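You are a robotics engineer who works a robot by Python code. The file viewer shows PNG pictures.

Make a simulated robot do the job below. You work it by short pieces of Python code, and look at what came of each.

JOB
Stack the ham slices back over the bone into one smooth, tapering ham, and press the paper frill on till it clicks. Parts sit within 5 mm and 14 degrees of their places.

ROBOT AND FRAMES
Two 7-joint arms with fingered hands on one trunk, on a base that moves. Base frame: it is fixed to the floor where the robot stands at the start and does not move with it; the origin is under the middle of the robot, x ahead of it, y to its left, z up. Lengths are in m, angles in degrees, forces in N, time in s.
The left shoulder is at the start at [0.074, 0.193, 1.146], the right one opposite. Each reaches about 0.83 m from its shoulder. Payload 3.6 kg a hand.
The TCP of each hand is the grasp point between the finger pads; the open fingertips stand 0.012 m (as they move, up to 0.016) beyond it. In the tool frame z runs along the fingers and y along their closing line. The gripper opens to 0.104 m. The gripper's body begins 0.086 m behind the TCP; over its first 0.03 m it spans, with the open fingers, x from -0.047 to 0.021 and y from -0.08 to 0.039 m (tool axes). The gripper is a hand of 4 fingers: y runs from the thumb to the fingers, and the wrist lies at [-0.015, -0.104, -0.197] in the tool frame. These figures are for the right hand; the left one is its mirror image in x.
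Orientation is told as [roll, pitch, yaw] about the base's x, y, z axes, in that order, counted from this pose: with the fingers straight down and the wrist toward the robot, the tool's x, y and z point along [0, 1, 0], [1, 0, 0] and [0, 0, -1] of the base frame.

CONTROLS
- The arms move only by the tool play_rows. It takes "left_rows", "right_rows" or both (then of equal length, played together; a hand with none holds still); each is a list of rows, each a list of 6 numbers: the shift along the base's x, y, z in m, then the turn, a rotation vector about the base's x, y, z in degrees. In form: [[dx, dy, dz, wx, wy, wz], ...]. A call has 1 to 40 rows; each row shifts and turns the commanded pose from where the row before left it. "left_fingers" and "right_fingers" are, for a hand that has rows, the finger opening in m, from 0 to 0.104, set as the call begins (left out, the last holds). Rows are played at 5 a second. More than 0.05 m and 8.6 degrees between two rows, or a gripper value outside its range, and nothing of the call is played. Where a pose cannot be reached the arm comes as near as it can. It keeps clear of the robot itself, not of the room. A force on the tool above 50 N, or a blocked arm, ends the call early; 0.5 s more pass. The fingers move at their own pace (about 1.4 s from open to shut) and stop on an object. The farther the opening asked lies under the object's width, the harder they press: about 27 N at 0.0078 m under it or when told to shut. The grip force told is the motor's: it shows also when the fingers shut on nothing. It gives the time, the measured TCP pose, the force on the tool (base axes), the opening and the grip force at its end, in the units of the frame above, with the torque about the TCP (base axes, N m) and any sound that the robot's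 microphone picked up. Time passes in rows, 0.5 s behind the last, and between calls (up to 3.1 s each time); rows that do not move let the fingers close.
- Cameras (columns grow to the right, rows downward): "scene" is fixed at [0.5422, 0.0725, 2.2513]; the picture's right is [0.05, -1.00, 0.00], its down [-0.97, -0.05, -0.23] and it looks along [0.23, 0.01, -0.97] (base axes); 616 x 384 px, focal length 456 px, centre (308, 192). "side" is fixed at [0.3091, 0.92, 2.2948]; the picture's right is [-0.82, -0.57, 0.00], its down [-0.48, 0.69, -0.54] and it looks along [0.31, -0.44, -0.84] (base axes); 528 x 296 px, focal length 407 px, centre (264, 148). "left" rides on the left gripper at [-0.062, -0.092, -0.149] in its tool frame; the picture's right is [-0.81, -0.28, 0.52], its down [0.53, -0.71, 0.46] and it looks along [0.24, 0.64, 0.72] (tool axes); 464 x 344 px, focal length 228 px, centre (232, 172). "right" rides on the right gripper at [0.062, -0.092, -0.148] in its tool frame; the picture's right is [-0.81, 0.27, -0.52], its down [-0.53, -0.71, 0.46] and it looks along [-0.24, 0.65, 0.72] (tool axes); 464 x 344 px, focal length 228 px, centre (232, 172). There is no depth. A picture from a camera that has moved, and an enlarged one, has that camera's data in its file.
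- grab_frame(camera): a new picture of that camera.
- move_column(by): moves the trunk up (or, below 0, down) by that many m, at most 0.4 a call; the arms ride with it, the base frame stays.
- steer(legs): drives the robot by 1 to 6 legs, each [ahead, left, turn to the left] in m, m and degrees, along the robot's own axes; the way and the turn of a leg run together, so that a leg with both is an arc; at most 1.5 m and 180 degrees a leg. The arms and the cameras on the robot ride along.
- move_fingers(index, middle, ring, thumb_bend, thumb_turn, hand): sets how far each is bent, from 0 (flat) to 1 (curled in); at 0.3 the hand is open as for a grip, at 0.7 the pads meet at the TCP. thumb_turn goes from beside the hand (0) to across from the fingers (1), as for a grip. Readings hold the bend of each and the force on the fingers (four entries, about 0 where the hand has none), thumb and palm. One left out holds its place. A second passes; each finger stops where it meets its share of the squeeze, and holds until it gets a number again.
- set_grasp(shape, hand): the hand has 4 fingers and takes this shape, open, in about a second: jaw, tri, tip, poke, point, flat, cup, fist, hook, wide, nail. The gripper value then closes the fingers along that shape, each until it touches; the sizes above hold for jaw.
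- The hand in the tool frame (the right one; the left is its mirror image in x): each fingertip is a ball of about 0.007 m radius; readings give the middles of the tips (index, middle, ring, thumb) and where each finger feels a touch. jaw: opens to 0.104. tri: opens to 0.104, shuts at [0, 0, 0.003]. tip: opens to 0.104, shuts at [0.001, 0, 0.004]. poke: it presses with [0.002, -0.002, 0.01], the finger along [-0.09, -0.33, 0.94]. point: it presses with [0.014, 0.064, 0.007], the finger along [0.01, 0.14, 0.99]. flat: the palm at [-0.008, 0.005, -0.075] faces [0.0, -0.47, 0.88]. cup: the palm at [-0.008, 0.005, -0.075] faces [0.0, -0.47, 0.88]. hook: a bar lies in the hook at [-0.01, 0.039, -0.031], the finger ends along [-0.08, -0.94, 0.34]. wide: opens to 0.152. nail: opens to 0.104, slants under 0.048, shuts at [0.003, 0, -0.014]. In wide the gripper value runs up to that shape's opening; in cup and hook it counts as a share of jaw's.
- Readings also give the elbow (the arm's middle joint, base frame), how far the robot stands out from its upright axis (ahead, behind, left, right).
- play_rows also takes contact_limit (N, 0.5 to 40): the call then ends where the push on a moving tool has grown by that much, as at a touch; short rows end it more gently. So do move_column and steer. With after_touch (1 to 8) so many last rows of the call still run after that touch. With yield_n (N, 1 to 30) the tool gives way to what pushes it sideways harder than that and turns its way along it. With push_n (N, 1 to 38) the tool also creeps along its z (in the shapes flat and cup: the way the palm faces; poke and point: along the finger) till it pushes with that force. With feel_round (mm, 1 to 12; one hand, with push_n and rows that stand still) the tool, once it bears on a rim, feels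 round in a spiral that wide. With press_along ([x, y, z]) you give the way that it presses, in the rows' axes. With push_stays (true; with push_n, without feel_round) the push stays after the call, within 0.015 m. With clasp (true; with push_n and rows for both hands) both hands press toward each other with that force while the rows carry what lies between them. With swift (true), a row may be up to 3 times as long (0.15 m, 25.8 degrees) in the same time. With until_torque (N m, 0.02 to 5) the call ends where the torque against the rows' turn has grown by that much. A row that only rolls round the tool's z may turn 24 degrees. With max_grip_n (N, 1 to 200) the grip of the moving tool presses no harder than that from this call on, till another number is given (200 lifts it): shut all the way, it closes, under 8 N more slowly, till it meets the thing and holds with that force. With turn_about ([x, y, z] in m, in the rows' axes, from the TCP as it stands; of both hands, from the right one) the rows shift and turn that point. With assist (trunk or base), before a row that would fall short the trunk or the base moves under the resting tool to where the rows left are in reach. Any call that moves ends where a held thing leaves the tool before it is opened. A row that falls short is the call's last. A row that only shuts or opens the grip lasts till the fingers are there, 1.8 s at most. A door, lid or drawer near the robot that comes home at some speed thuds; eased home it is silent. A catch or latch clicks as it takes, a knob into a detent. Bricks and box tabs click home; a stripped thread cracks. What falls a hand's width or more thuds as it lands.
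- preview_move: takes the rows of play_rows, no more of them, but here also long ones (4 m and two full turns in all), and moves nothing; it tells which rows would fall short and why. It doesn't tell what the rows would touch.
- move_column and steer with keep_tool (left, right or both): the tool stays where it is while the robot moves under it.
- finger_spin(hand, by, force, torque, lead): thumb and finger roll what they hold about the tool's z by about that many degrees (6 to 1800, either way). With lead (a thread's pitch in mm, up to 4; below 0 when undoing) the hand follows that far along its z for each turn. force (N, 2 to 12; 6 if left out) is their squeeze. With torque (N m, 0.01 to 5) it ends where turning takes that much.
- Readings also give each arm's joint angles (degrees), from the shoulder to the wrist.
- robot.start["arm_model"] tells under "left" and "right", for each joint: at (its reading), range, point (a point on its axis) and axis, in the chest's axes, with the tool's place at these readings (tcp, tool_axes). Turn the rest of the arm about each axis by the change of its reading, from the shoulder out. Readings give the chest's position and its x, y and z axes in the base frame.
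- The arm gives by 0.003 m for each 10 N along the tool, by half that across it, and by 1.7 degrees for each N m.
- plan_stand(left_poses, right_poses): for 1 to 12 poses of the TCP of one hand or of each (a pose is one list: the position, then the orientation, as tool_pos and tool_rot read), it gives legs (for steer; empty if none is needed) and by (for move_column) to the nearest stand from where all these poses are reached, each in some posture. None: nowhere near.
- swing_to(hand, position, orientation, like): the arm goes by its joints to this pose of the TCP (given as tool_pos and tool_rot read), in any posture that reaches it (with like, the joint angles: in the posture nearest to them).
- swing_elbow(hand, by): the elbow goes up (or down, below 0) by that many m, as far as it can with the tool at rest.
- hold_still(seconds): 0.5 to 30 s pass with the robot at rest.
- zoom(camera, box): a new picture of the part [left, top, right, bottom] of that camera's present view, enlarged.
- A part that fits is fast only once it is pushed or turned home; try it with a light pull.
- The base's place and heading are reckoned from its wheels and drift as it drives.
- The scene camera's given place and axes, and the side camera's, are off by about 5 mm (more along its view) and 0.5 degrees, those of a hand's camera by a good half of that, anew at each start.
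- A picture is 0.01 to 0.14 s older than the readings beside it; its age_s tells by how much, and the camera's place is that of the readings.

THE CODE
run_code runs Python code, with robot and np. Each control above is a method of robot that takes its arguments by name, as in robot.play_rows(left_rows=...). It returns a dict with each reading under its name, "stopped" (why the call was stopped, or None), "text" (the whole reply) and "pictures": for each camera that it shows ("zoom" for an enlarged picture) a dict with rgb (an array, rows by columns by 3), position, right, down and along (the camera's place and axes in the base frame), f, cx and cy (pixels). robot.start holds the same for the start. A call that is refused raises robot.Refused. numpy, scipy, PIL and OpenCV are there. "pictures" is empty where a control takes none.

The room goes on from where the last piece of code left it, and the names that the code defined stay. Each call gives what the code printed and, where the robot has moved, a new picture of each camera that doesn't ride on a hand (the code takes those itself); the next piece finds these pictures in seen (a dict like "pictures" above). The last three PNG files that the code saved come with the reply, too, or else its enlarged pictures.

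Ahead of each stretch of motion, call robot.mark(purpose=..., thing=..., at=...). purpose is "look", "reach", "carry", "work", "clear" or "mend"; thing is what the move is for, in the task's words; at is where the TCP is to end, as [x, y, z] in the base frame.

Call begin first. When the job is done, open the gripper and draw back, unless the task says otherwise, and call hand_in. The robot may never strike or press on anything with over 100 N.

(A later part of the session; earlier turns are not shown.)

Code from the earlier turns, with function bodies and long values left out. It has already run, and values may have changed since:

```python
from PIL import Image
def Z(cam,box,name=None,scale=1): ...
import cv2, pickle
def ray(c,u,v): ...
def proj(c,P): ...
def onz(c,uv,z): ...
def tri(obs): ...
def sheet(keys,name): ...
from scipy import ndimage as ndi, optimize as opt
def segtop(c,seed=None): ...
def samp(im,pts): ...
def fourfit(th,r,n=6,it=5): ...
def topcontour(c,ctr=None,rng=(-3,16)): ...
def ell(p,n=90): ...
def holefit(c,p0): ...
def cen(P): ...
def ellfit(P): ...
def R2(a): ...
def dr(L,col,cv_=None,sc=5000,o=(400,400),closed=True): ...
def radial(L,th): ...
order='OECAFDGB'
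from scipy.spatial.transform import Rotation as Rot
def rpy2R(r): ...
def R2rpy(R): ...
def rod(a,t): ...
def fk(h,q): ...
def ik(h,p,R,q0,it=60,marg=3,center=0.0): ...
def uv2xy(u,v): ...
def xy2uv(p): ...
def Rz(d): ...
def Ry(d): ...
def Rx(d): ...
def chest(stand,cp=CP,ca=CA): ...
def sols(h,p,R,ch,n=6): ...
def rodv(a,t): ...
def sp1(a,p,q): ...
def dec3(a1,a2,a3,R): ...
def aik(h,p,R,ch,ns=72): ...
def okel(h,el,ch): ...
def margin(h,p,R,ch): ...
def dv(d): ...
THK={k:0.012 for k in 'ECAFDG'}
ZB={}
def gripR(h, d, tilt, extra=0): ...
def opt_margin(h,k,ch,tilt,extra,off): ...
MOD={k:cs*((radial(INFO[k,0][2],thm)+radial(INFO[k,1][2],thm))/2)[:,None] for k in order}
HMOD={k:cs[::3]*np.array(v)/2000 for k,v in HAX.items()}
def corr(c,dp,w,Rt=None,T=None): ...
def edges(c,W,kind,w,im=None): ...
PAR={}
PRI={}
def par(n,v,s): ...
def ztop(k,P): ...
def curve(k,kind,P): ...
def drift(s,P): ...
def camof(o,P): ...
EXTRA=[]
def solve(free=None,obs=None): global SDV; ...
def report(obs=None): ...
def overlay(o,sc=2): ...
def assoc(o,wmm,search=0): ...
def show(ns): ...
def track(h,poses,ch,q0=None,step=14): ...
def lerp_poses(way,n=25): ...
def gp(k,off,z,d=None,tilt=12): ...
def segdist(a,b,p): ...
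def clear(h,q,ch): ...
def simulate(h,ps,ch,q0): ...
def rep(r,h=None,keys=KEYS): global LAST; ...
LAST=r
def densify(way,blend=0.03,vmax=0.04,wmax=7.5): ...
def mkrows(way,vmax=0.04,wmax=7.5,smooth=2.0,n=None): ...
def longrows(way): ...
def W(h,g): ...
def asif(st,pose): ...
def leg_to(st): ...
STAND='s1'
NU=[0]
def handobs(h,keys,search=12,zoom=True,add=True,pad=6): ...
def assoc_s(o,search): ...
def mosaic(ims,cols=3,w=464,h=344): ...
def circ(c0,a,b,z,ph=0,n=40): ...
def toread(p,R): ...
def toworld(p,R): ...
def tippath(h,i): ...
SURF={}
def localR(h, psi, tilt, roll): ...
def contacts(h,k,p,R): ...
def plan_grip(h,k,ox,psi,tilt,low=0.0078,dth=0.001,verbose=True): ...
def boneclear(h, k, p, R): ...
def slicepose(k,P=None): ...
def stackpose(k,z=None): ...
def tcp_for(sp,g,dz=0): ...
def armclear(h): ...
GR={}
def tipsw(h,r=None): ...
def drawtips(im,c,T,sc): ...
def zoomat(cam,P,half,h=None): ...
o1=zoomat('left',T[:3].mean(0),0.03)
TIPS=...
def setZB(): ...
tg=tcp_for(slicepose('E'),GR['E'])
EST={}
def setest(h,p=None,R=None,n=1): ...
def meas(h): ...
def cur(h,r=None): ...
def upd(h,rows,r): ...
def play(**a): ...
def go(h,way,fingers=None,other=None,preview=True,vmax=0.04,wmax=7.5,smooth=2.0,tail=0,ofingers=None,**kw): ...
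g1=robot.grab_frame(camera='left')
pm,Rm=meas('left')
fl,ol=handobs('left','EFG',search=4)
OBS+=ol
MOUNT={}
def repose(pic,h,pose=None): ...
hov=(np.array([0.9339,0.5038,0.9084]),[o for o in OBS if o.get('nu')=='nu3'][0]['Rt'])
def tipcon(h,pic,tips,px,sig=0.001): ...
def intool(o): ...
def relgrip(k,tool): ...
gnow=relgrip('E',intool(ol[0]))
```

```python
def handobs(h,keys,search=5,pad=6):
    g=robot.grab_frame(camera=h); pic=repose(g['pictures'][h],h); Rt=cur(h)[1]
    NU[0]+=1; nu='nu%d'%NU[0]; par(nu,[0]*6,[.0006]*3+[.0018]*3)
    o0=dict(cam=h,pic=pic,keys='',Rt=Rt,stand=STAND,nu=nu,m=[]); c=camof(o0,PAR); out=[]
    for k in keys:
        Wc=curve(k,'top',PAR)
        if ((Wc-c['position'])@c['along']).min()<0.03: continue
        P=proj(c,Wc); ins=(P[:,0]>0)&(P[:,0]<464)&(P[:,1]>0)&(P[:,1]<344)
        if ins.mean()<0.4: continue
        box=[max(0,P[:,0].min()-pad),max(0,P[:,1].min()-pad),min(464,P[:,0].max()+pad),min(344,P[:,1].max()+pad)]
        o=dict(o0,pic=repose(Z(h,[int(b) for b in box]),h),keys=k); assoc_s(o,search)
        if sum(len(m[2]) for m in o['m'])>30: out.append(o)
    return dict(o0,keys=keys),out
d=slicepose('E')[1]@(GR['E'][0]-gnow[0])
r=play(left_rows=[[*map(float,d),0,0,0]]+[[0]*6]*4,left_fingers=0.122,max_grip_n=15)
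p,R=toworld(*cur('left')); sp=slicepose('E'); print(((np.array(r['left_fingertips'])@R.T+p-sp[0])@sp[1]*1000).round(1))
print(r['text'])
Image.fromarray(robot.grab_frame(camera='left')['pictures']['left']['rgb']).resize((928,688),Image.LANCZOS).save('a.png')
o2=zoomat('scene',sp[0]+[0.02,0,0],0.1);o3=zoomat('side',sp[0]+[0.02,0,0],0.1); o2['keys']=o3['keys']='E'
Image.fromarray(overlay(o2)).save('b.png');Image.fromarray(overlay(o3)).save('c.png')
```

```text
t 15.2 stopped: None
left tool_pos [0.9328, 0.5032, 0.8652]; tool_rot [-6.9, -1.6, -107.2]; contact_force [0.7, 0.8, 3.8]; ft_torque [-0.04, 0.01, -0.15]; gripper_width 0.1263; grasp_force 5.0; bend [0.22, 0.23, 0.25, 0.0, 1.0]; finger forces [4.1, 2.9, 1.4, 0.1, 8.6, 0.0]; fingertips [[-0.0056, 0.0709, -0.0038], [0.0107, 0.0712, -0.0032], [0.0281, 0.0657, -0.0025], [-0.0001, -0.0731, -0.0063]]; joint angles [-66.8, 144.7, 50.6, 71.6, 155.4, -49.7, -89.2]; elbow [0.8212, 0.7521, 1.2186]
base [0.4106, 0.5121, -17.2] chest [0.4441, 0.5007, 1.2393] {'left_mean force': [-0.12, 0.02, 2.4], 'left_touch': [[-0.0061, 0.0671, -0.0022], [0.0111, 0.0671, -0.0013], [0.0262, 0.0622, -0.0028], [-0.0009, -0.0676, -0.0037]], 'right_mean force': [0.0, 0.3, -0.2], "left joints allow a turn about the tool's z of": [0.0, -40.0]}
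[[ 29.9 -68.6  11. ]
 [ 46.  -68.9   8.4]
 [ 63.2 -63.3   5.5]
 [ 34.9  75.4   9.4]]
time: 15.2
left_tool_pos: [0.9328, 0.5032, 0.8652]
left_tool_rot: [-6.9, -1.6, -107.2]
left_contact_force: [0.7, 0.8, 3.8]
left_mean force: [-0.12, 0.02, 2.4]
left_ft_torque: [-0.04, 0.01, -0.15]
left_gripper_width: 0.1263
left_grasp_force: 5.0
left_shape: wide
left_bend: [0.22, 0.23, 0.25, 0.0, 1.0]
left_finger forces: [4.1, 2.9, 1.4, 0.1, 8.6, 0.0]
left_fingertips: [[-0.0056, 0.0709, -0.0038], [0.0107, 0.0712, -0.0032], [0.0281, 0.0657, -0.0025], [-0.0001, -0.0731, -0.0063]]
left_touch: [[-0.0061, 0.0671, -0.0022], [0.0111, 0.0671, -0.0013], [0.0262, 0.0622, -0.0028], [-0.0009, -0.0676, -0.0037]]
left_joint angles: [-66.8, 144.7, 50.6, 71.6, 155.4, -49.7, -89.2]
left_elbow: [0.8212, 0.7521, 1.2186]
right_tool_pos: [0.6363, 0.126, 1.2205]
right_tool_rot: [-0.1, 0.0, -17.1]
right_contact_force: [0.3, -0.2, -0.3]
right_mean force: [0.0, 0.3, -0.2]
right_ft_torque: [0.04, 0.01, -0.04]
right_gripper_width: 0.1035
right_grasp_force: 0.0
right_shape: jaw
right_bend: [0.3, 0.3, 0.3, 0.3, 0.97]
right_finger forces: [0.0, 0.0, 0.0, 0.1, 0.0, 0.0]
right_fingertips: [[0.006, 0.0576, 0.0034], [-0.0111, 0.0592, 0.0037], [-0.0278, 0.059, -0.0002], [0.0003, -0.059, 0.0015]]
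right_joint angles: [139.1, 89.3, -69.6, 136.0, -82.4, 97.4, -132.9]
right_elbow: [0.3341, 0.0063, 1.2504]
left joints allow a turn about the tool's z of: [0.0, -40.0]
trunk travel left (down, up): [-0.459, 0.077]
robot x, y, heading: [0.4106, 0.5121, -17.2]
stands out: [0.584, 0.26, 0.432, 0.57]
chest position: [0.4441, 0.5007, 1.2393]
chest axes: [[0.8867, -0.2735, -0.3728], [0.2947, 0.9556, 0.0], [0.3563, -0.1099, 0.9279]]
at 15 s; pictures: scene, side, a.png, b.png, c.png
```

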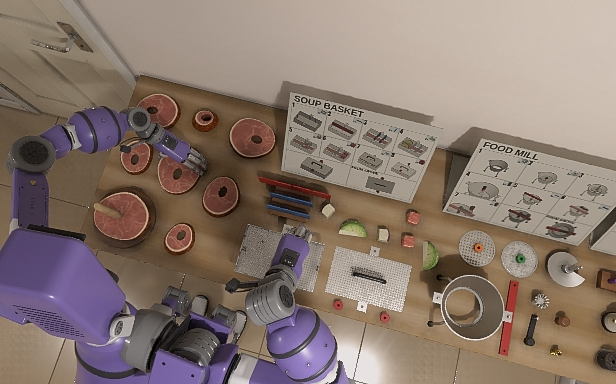

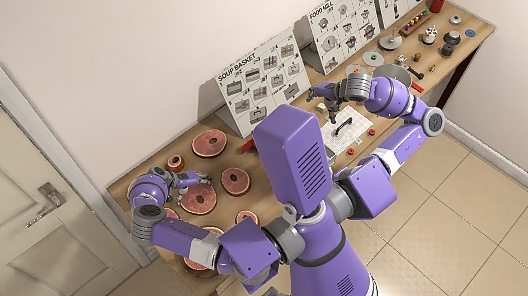

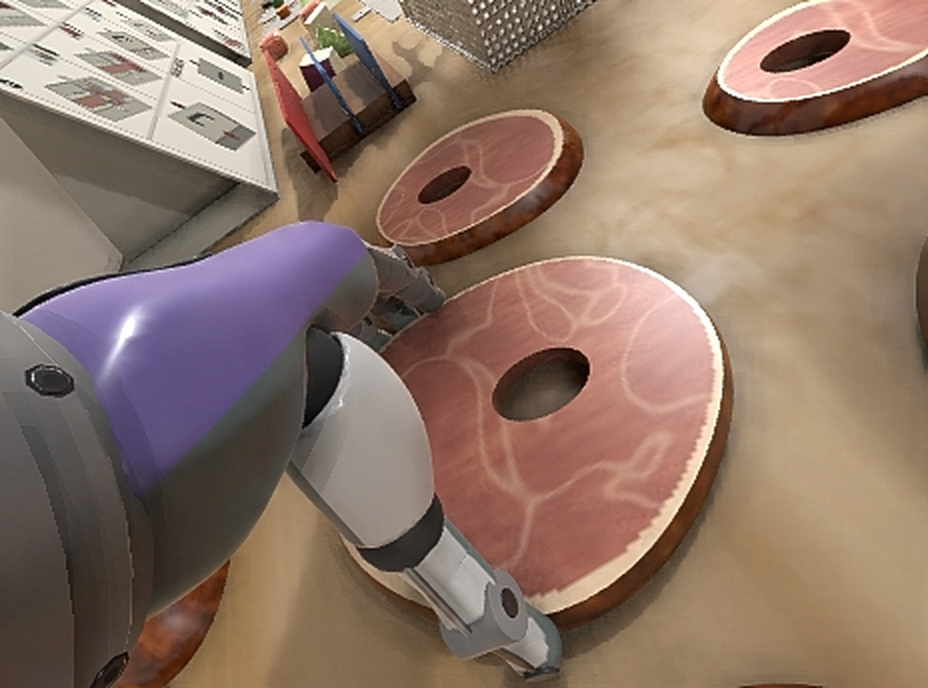

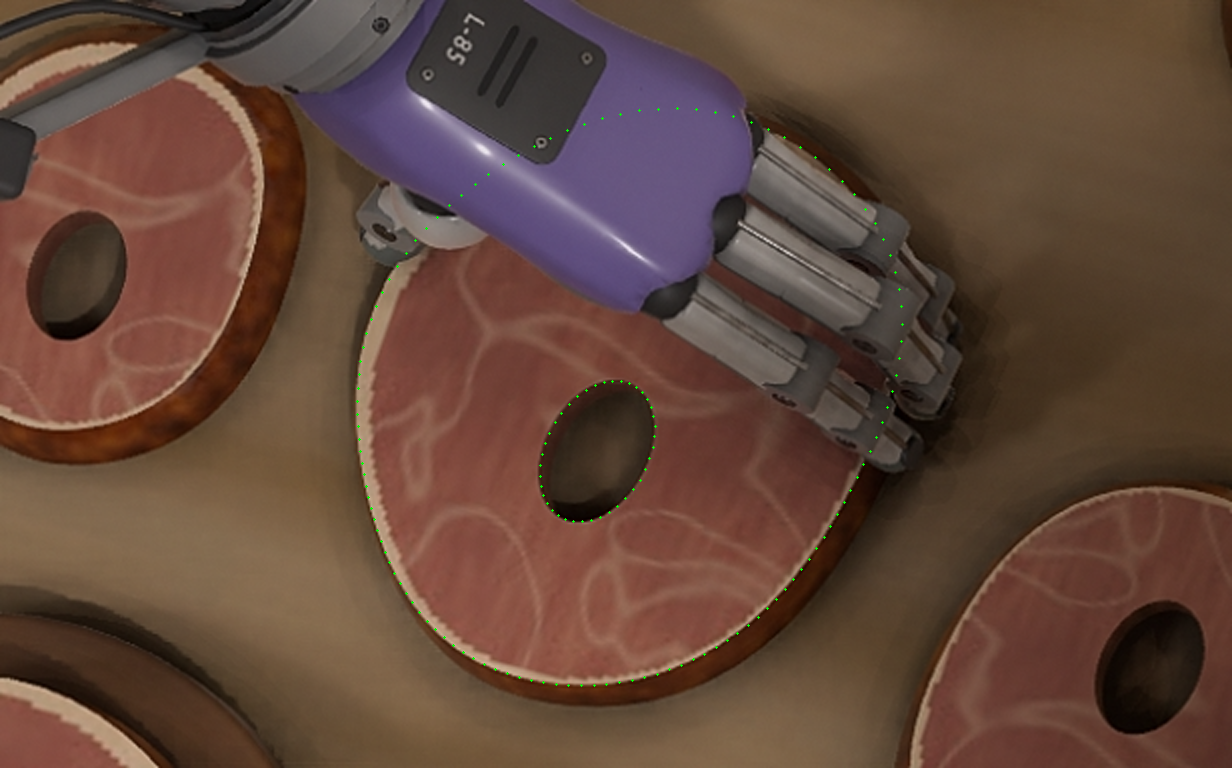

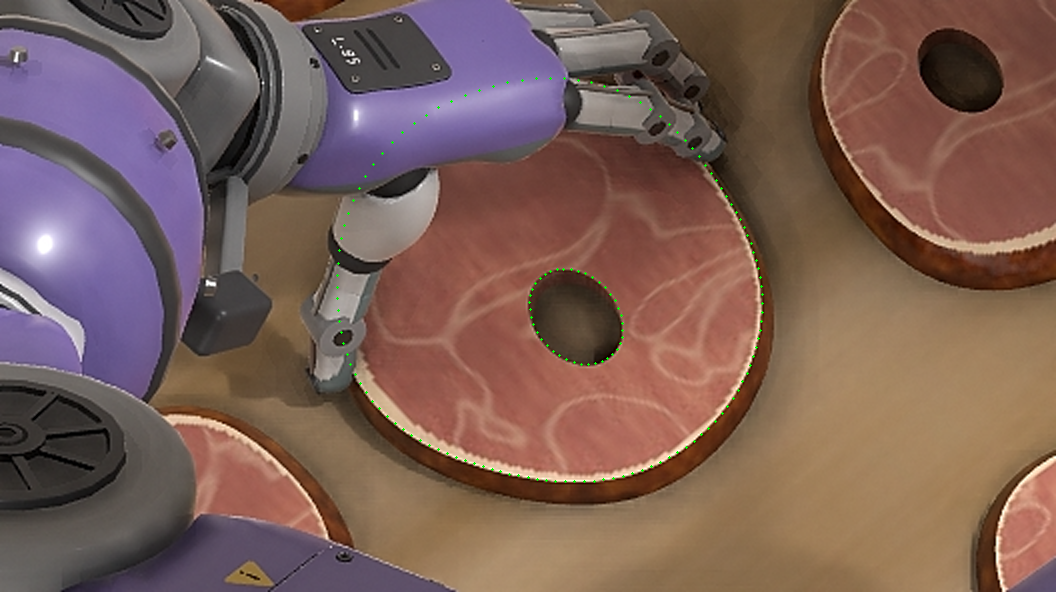

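```python
g=GR['E']; robot.mark(purpose='carry',thing='largest ham slice',at=tcp_for(stackpose('E'),g)[0].tolist())
r=play(left_rows=[[0,0,z,0,0,0] for z in (0,0.001,0.003,0.006,0.01,0.01,0.005)],left_fingers=0.112,max_grip_n=15)
def fithold(h,k,g0,search=5,fixed=()):
    """pose of the held slice in the tool frame, from the hand camera (and fixed cameras if named). g0: tool in slice frame"""
    Rs=g0[1].T; ps=-Rs@g0[0]; L={'top':np.c_[MOD[k]*PAR['sc'][0],np.full(len(MOD[k]),THK[k])],'hole':np.c_[HMOD[k]*PAR['sc'][0],np.full(len(HMOD[k]),THK[k])]}
    mk=lambda pic:camof(dict(cam=h,pic=repose(pic,h,(np.zeros(3),np.eye(3))),Rt=np.eye(3)),PAR)
    c=mk(robot.grab_frame(camera=h)['pictures'][h]); P=proj(c,L['top']@Rs.T+ps)
    box=[int(max(0,P[:,0].min()-10)),int(max(0,P[:,1].min()-10)),int(min(464,P[:,0].max()+10)),int(min(344,P[:,1].max()+10))]; c=mk(Z(h,box))
    x=np.zeros(6)
    def Wp(x,kind): return L[kind]@(Rs@Rot.from_rotvec(x[3:]).as_matrix()).T+ps+Rs@x[:3]
    pxmm=c['f']/np.linalg.norm(ps-c['position'])/1000
    for w in (search,2,1,0.8):
        M=[(kind,*edges(c,Wp(x,kind),kind,max(2.5,w*pxmm))) for kind in L]
        x=opt.least_squares(lambda x:np.concatenate([((proj(c,Wp(x,kind)[i])-E)*N).sum(1) for kind,i,E,N in M]+[x[:3]/.01,x[3:]/.1]),x,loss='cauchy',f_scale=0.5 if w<3 else 2,x_scale=[1e-3]*3+[.01]*3).x
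    res=[(kind,len(i),round(float(np.median(abs(((proj(c,Wp(x,kind)[i])-E)*N).sum(1)))),2)) for kind,i,E,N in M]
    im=cv2.resize(c['rgb'],None,fx=2,fy=2,interpolation=cv2.INTER_CUBIC)
    for kind in L:
        for q in proj(c,Wp(x,kind))*2: cv2.circle(im,(int(q[0]),int(q[1])),1,(0,255,0),-1)
    Rs2=Rs@Rot.from_rotvec(x[3:]).as_matrix(); ps2=ps+Rs@x[:3]
    print('held',k,'shift mm',(x[:3]*1000).round(1),'turn deg',np.degrees(x[3:]).round(1),res)
    return (-Rs2.T@ps2,Rs2.T),im
gh,im=fithold('left','E',g); Image.fromarray(im).save('a.png')
```

```text
t 17.0 stopped: stopped in row 7 (left hand): the held thing left the tool; the commanded pose is now the measured one
left tool_pos [0.9325, 0.5024, 0.8842]; tool_rot [-7.0, -1.4, -107.0]; contact_force [0.2, -0.4, -0.3]; ft_torque [-0.01, 0.01, -0.01]; gripper_width 0.1088; grasp_force 10.2; bend [0.34, 0.29, 0.28, 0.38, 0.98]; finger forces [0.1, 0.0, 0.1, 0.0, 0.0, 0.1]; fingertips [[-0.0059, 0.0561, 0.003], [0.0101, 0.0613, 0.0025], [0.0274, 0.0631, -0.0013], [-0.0001, -0.06, -0.0011]]; joint angles [-64.7, 142.7, 52.5, 74.6, 152.0, -50.5, -85.1]; elbow [0.8191, 0.7627, 1.2273]
base [0.4106, 0.512, -17.2] chest [0.4453, 0.4994, 1.2376] {"left joints allow a turn about the tool's z of": [10.0, -40.0], 'stopped in row 7 (left hand)': 'the held thing left the tool; the commanded pose is now the measured one'}
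  (estimate reset; reading-command mm [ -1.   -0.1 -14.6] [-0.  0.  0.] )
held E shift mm [  0.3   1.  -20.2] turn deg [ 0.   0.1 -0. ] [('top', 72, 0.21), ('hole', 40, 0.22)]
at 17 s; pictures: scene, side, a.png
```

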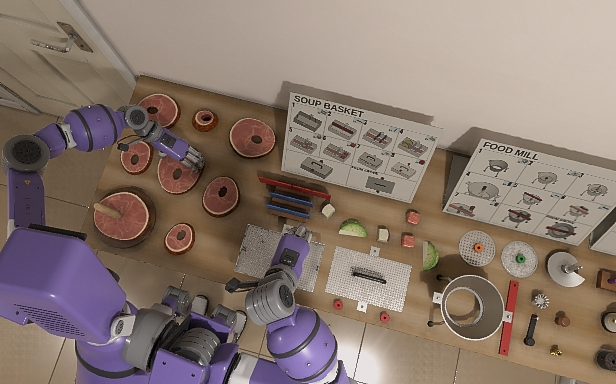

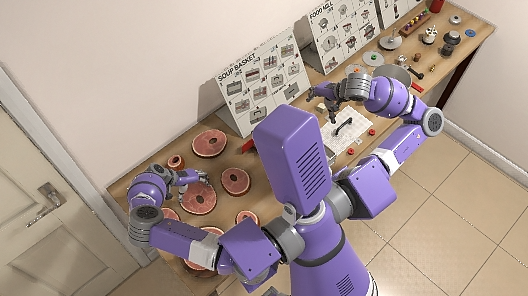

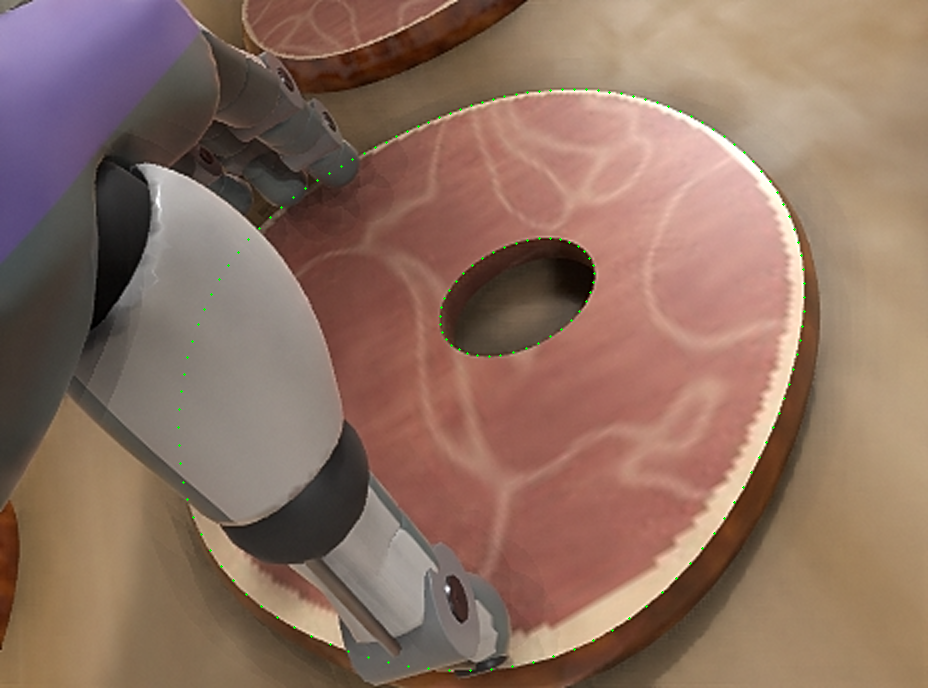

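```python
TIPS[0].insert(1,[-0.0056,0.0709,-0.0038]);TIPS[1].insert(2,[0.0107,0.0712,-0.0032]);TIPS[2].insert(2,[0.0281,0.0657,-0.0025]);TIPS[3].insert(2,[-0.0001,-0.0731,-0.0063])
RAD=[0.0045,0.0045,0.0045,0.0058]
def contacts(h,k,p,R):
    out=[]
    for i in range(4):
        T=tippath(h,i); Wp=T@R.T+p; d,j=SURF[k].query(Wp); n=np.argmax(d<RAD[i]) if (d<RAD[i]).any() else np.argmin(d)
        nv=(Wp[n]-SURF[k].data[j[n]])/d[n]; out.append(dict(tool=T[n],pos=Wp[n],n=nv,gap=d[0]-0.007,d=d[n],low=Wp[:n+1,2].min()))
    return out
GR['E']=plan_grip('left','E',.037,3,3.5,low=0.0055,dth=0.0); print(boneclear('left','E',*GR['E']))
tool=(slicepose('E')[0]+slicepose('E')[1]@gh[0],slicepose('E')[1]@gh[1]); pv,Rv=toread(*tool); print('by camera',pv,'reading',meas('left')[0]); setest('left',(pv*2+meas('left')[0])/3,n=3)
tg=tcp_for(slicepose('E'),GR['E']); robot.mark(purpose='mend',thing='largest ham slice',at=tg[0].tolist())
r=go('left',[tcp_for(slicepose('E'),GR['E'],0.015)],fingers=0.140,vmax=0.004,wmax=2,smooth=1)
def tipsl(h,k,key='fingertips',sp=None):
    p,R=toworld(*cur(h)); sp=sp or slicepose(k); return ((np.array(LAST[h+'_'+key])@R.T+p-sp[0])@sp[1]*1000).round(1)
print(tipsl('left','E').tolist())
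```

```text
E left p [36.8  3.4  1.6] roll 1.6 R z [-0.06 -0.03 -1.  ]
   index [ 35.6 -70.4  10.6] tool [-5.6 73.9 -6.6] off-axis 13 up 14 gap 7.3 d 4.4
   middle [ 51.6 -68.9   7.4] tool [10.6 73.2 -4.5] off-axis 20 up 19 gap 9.2 d 4.4
   ring [ 68.8 -62.8   5.6] tool [28.2 68.  -3.9] off-axis 31 up 21 gap 16.0 d 4.4
   thumb [33.2 77.   5.6] tool [ -0.  -73.6  -6.1] off-axis 24 up 16 gap 11.2 d 5.8
0.001519180001068278
by camera [0.93267367 0.5016099  0.88405235] reading [0.9325 0.5024 0.8842]
t 18.2 stopped: None
left tool_pos [0.9367, 0.5037, 0.875]; tool_rot [-3.3, -1.5, -104.3]; contact_force [-0.5, -0.4, -0.2]; ft_torque [0.01, -0.01, -0.02]; gripper_width 0.1405; grasp_force 0.1; bend [0.19, 0.2, 0.18, 0.0, 1.0]; finger forces [0.0, 0.0, 0.0, 0.0, 0.0, 0.1]; fingertips [[-0.0053, 0.0766, -0.0098], [0.0107, 0.0768, -0.008], [0.0282, 0.077, -0.0126], [-0.0004, -0.0781, -0.0102]]; joint angles [-66.0, 139.8, 54.5, 78.4, 147.6, -44.3, -82.9]; elbow [0.815, 0.777, 1.2208]
base [0.4106, 0.512, -17.2] chest [0.4448, 0.4994, 1.2381] {"left joints allow a turn about the tool's z of": [10.0, -40.0]}
4 rows; reading off target mm [ 0.8  0.7 -0.5] deg [ 0.05 -0.22 -0.05] arm-bone 0.12
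[[36.4, -72.8, 28.7], [52.2, -72.2, 25.9], [69.9, -71.4, 29.4], [32.9, 81.9, 24.5]]
at 18 s; pictures: scene, side
```

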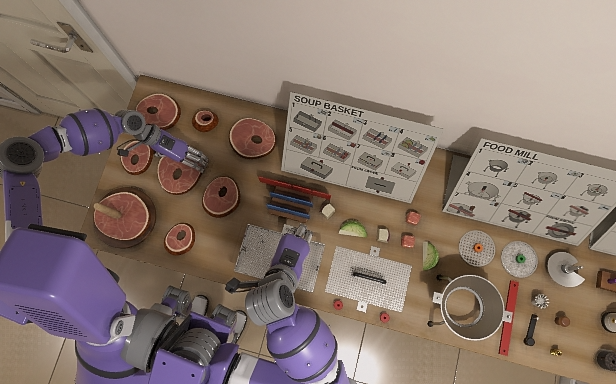

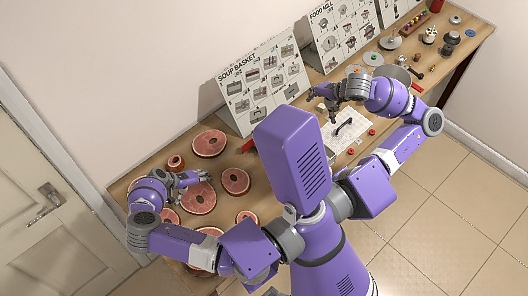

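```python
dy=slicepose('E')[1]@[0,-0.001,0]
rows=[[float(dy[0]),float(dy[1]),-0.004,0,0,0],[0,0,-0.005,0,0,0],[0,0,-0.004,0,0,0]]+[[0,0,-0.0015,0,0,0]]*9
r=play(left_rows=rows,contact_limit=2.5)
print(tipsl('left','E').tolist(), tipsl('left','E','touch').tolist() if 'left_touch' in r and len(np.shape(r['left_touch']))==2 else r.get('left_touch'))
gh,im=fithold('left','E',relgrip('E',toworld(*cur('left')))); Image.fromarray(im).save('a.png'); print(gh[0], (np.array(r['left_fingertips'])@gh[1].T+gh[0]).round(4))
```

```text
t 20.4 stopped: stopped in row 8 (left hand): the force on the tool changed by as much as was asked; the commanded pose now lies on the row's line, as far along as the tool got
left tool_pos [0.9357, 0.5031, 0.859]; tool_rot [-3.3, -1.3, -104.3]; contact_force [0.5, 1.5, 0.4]; ft_torque [0.09, -0.04, -0.04]; gripper_width 0.1404; grasp_force 0.1; bend [0.19, 0.2, 0.18, 0.0, 1.0]; finger forces [0.1, 0.0, 0.0, 0.0, 1.8, 0.1]; fingertips [[-0.0053, 0.0766, -0.0098], [0.0107, 0.0768, -0.008], [0.0282, 0.077, -0.0126], [-0.0001, -0.0788, -0.0103]]; joint angles [-67.2, 141.8, 52.0, 76.4, 151.2, -42.8, -86.4]; elbow [0.8164, 0.7683, 1.2159]
base [0.4106, 0.512, -17.2] chest [0.4446, 0.4991, 1.2385] {'left_touch': [None, None, None, [-0.0002, -0.0727, -0.0072]], "left joints allow a turn about the tool's z of": [10.0, -40.0], 'stopped in row 8 (left hand)': "the force on the tool changed by as much as was asked; the commanded pose now lies on the row's line, as far along as the tool got"}
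  (estimate reset; reading-command mm [-0.1  0.9 10.1] [ 0.2 -0.2 -0. ] )
Traceback (most recent call last):
  File "code39", line 5, in <module>
    print(tipsl('left','E').tolist(), tipsl('left','E','touch').tolist() if 'left_touch' in r and len(np.shape(r['left_touch']))==2 else r.get('left_touch'))
                                                                                                      ~~~~~~~~^^^^^^^^^^^^^^^^^
ValueError: setting an array element with a sequence. The requested array has an inhomogeneous shape after 1 dimensions. The detected shape was (4,) + inhomogeneous part.
at 20 s; pictures: scene, side
```

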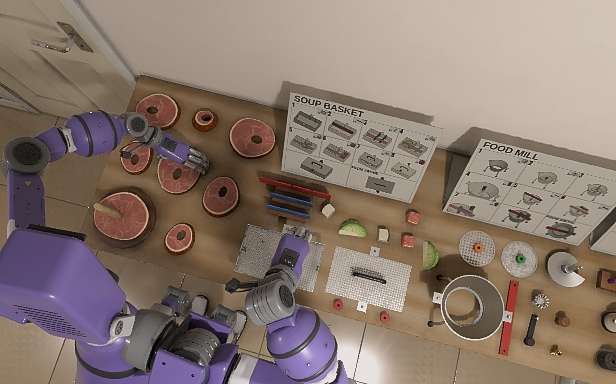

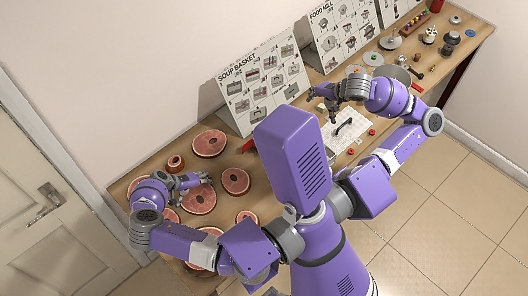

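```python
def touches(h,g):
    T=np.array(LAST[h+'_fingertips']); out=[]
    for i,nm in enumerate(('index','middle','ring','thumb')):
        t=(LAST.get(h+'_touch') or [None]*4)[i]
        print('  ',nm,((T[i]@g[1].T+g[0])*1000).round(1),'touch',None if t is None else ((np.array(t)@g[1].T+g[0])*1000).round(1))
gh,im=fithold('left','E',relgrip('E',toworld(*cur('left')))); Image.fromarray(im).save('a.png'); print(gh[0]); touches('left',gh)
T=tipsw('left')
o1=zoomat('left',T[3],0.025); o2=zoomat('left',T[0],0.03); o3=zoomat('side',T[3],0.04)
for o in(o1,o2,o3): o['keys']='E'
Image.fromarray(np.hstack([drawtips(overlay(o),camof(o,PAR),T,2) for o in(o1,o2)])).save('b.png');Image.fromarray(drawtips(overlay(o3),camof(o3,PAR),T,2)).save('c.png')
```

```text
held E shift mm [-0.6  1.4 -0. ] turn deg [-0.1 -0.1  0.2] [('top', 78, 0.22), ('hole', 40, 0.26)]
[0.03714077 0.00190094 0.00002662]
   index [ 36.3 -74.6  11.8] touch None
   middle [ 52.1 -74.1   9. ] touch None
   ring [ 69.9 -73.3  12.6] touch None
   thumb [33.7 80.8  8.6] touch [33.7 74.7  5.7]
at 20 s; pictures: a.png, b.png, c.png
```

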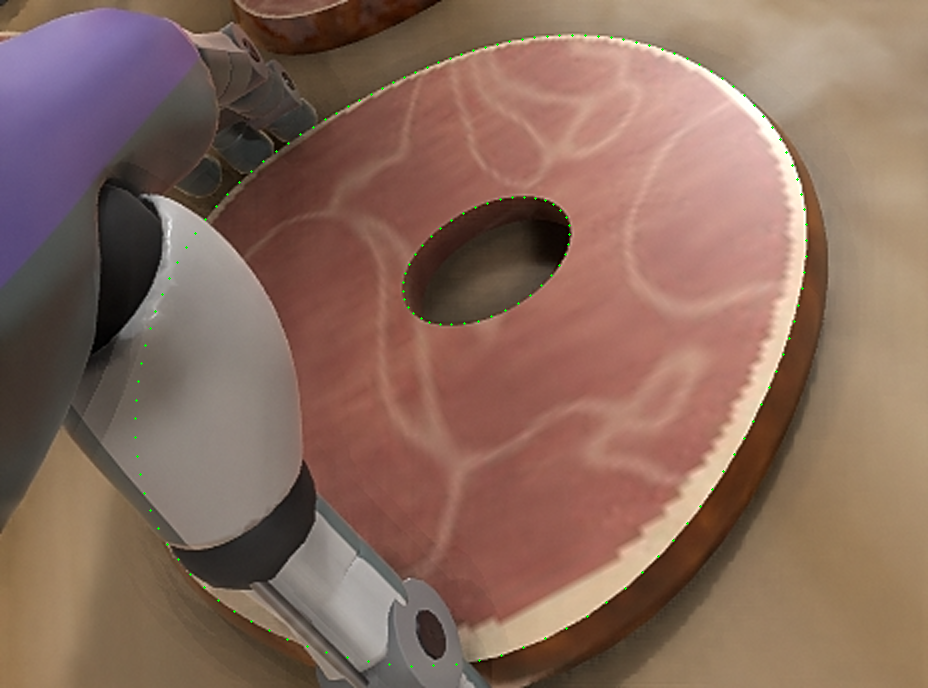

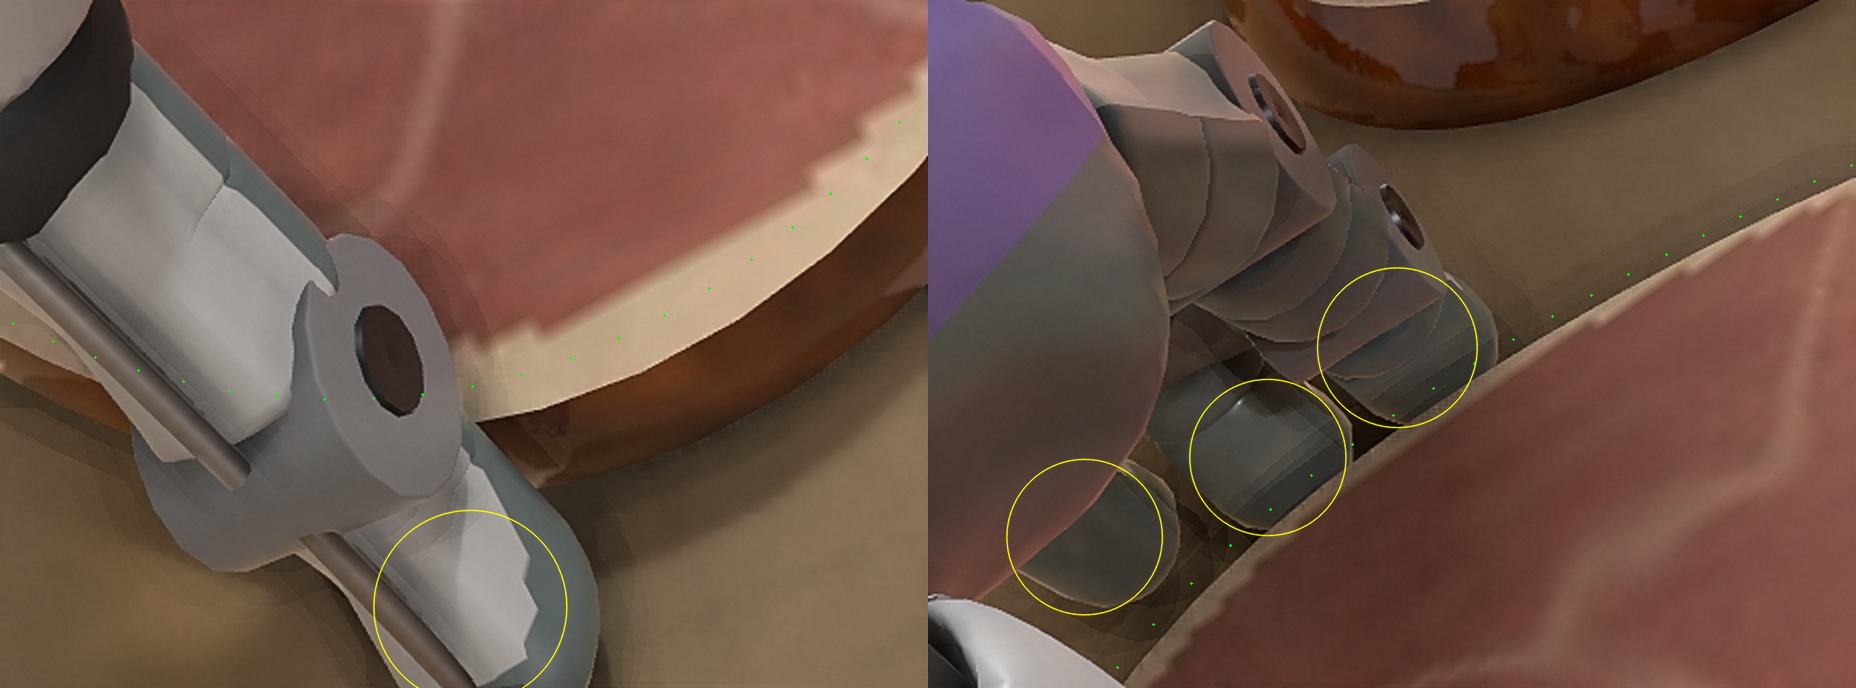

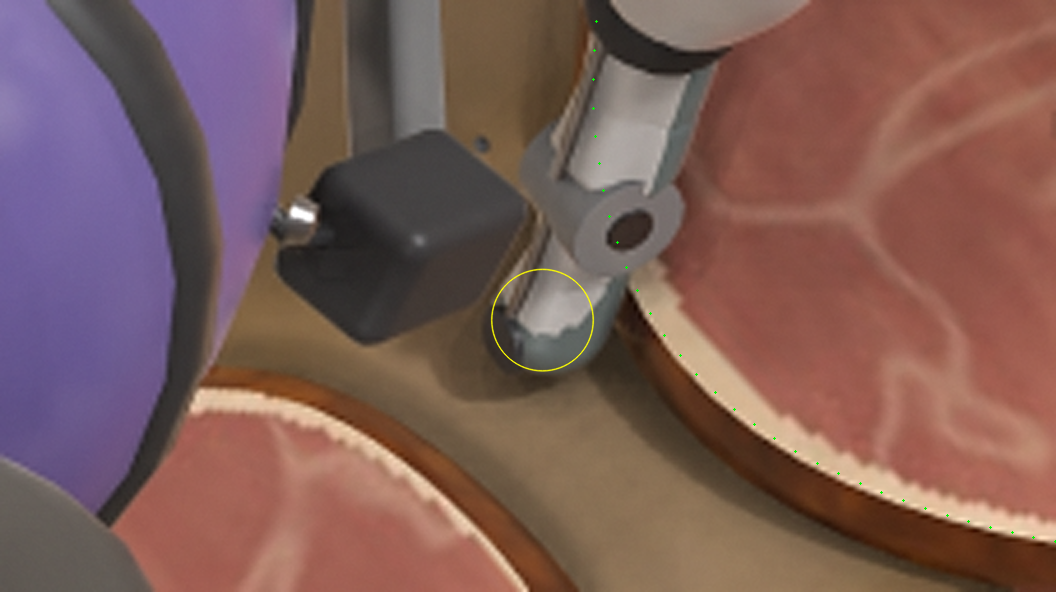

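```python
dy=slicepose('E')[1]@[0,0.001,0]
r=play(left_rows=[[float(dy[0]),float(dy[1]),0,0,0,0]]+[[0]*6]*7,left_fingers=0.115,max_grip_n=20,push_n=3,press_along=[0,0,-1])
gh,im=fithold('left','E',gh); Image.fromarray(im).save('a.png'); print(gh[0]); touches('left',gh)
def closeups(h,k=''):
    T=tipsw(h); o1=zoomat(h,T[3],0.025); o2=zoomat(h,T[0],0.03); 
    Image.fromarray(np.hstack([drawtips(overlay(o),camof(o,PAR),T,2) for o in(o1,o2)])).save('b.png')
setest('left'); closeups('left'); T=tipsw('left');o3=zoomat('side',T[3],0.04);Image.fromarray(drawtips(overlay(o3),camof(o3,PAR),T,2)).save('c.png')
```

```text
t 22.2 stopped: None
left tool_pos [0.9372, 0.5043, 0.8615]; tool_rot [-3.3, -1.5, -104.5]; contact_force [-0.2, 2.1, 2.5]; ft_torque [0.0, -0.02, -0.02]; gripper_width 0.1313; grasp_force 5.4; bend [0.21, 0.22, 0.24, 0.0, 1.0]; finger forces [4.5, 1.7, 1.2, 0.0, 8.9, 0.0]; fingertips [[-0.0061, 0.0732, -0.0052], [0.0111, 0.0736, -0.0056], [0.028, 0.0681, -0.0041], [-0.0012, -0.0737, -0.0069]]; joint angles [-67.0, 141.4, 52.2, 76.5, 151.2, -43.1, -86.6]; elbow [0.8192, 0.7716, 1.2184]
base [0.4106, 0.512, -17.2] chest [0.4446, 0.4993, 1.2385] {'left_mean force': [0.98, 0.56, 3.93], 'left_touch': [[-0.0059, 0.0698, -0.0045], [0.0088, 0.0684, -0.0028], [0.0303, 0.0712, 0.0014], [-0.0019, -0.0694, -0.0052]], 'right_mean force': [-0.17, -0.04, 0.01], "left joints allow a turn about the tool's z of": [10.0, -40.0]}
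held E shift mm [-0.6 -1.5 -2.3] turn deg [0.3 0.1 0.2] [('top', 74, 0.22), ('hole', 40, 0.26)]
[0.03774197 0.00329042 0.00236537]
   index [ 35.4 -69.9   9.8] touch [ 35.4 -66.5   9. ]
   middle [ 52.6 -69.5   9.3] touch [ 49.9 -64.5   6.5]
   ring [ 69.1 -63.3   6.7] touch [ 71.2 -66.5   1.1]
   thumb [33.5 77.   7.4] touch [32.9 72.7  5.8]
at 22 s; pictures: scene, side, a.png, b.png, c.png
```

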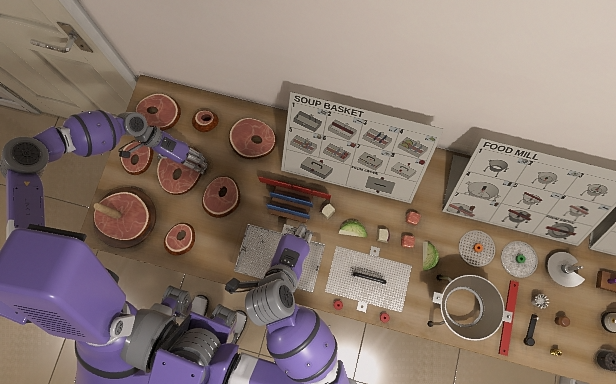

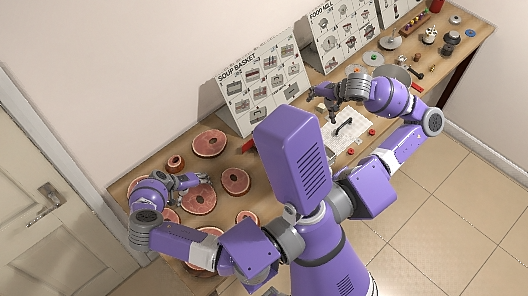

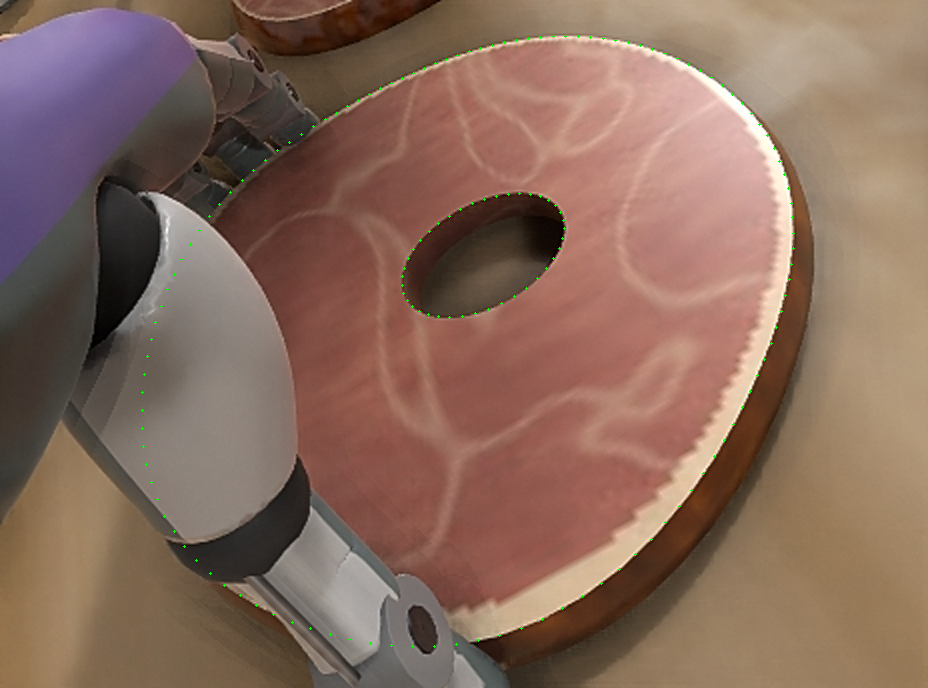

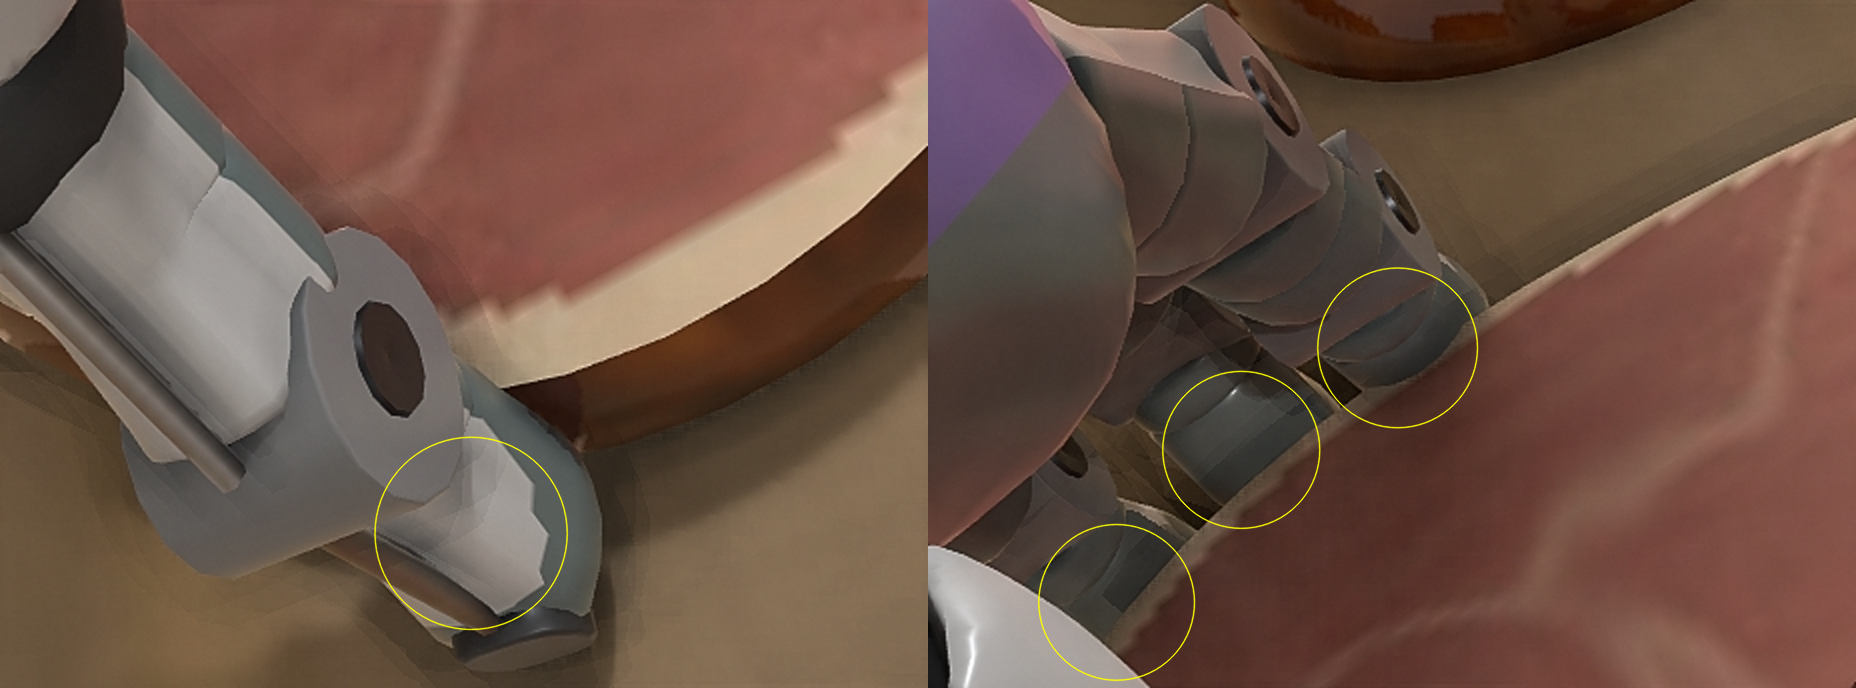

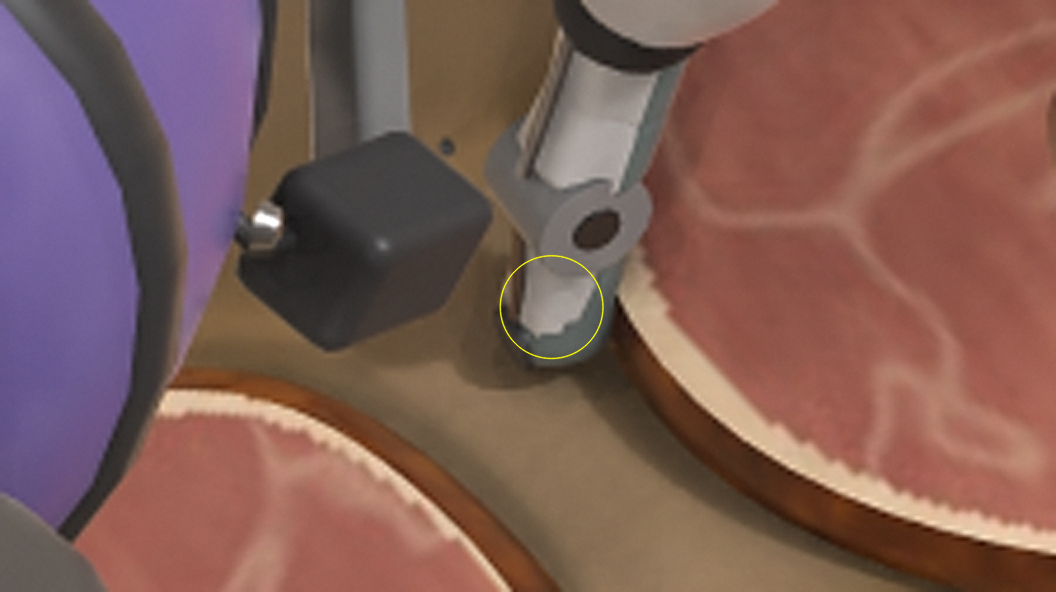

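```python
robot.mark(purpose='carry',thing='largest ham slice',at=tcp_for(stackpose('E'),gh)[0].tolist())
r=play(left_rows=[[0,0,0.001,0,0,0]]*4+[[0]*6]*3)
gh2,im=fithold('left','E',gh); Image.fromarray(im).save('a.png'); print(gh2[0]); touches('left',gh2); closeups('left')
```

```text
t 23.7 stopped: None
left tool_pos [0.9365, 0.5029, 0.8637]; tool_rot [-3.3, -1.5, -104.2]; contact_force [-0.2, -0.8, -1.8]; ft_torque [-0.04, 0.01, -0.03]; gripper_width 0.1296; grasp_force 8.8; bend [0.22, 0.23, 0.25, 0.0, 1.0]; finger forces [5.7, 2.1, 0.2, 0.0, 7.8, 0.0]; fingertips [[-0.0054, 0.0726, -0.0052], [0.011, 0.0719, -0.0049], [0.028, 0.0681, -0.0041], [0.0007, -0.0728, -0.0052]]; joint angles [-66.6, 141.3, 52.2, 76.9, 151.1, -43.1, -86.2]; elbow [0.8164, 0.7712, 1.2202]
base [0.4106, 0.512, -17.2] chest [0.4448, 0.499, 1.2384] {'left_mean force': [0.03, -0.08, -1.79], 'left_touch': [[-0.006, 0.0686, -0.0043], [0.0096, 0.068, -0.0019], None, [-0.0005, -0.0684, -0.0051]], 'right_mean force': [-0.09, -0.19, 0.06], "left joints allow a turn about the tool's z of": [10.0, -40.0]}
held E shift mm [-0.1  0.3 -2.1] turn deg [ 0.5 -0.4  0. ] [('top', 82, 0.25), ('hole', 40, 0.25)]
[0.03789516 0.00302021 0.00416446]
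   index [ 36.2 -69.5  12.2] touch [ 35.4 -65.6  11.2]
   middle [ 52.5 -68.1  10.8] touch [ 50.8 -64.4   7.8]
   ring [ 69.2 -63.6   8.8] touch None
   thumb [35.5 75.9  6.8] touch [34.5 71.5  6.9]
at 24 s; pictures: scene, side, a.png, b.png
```

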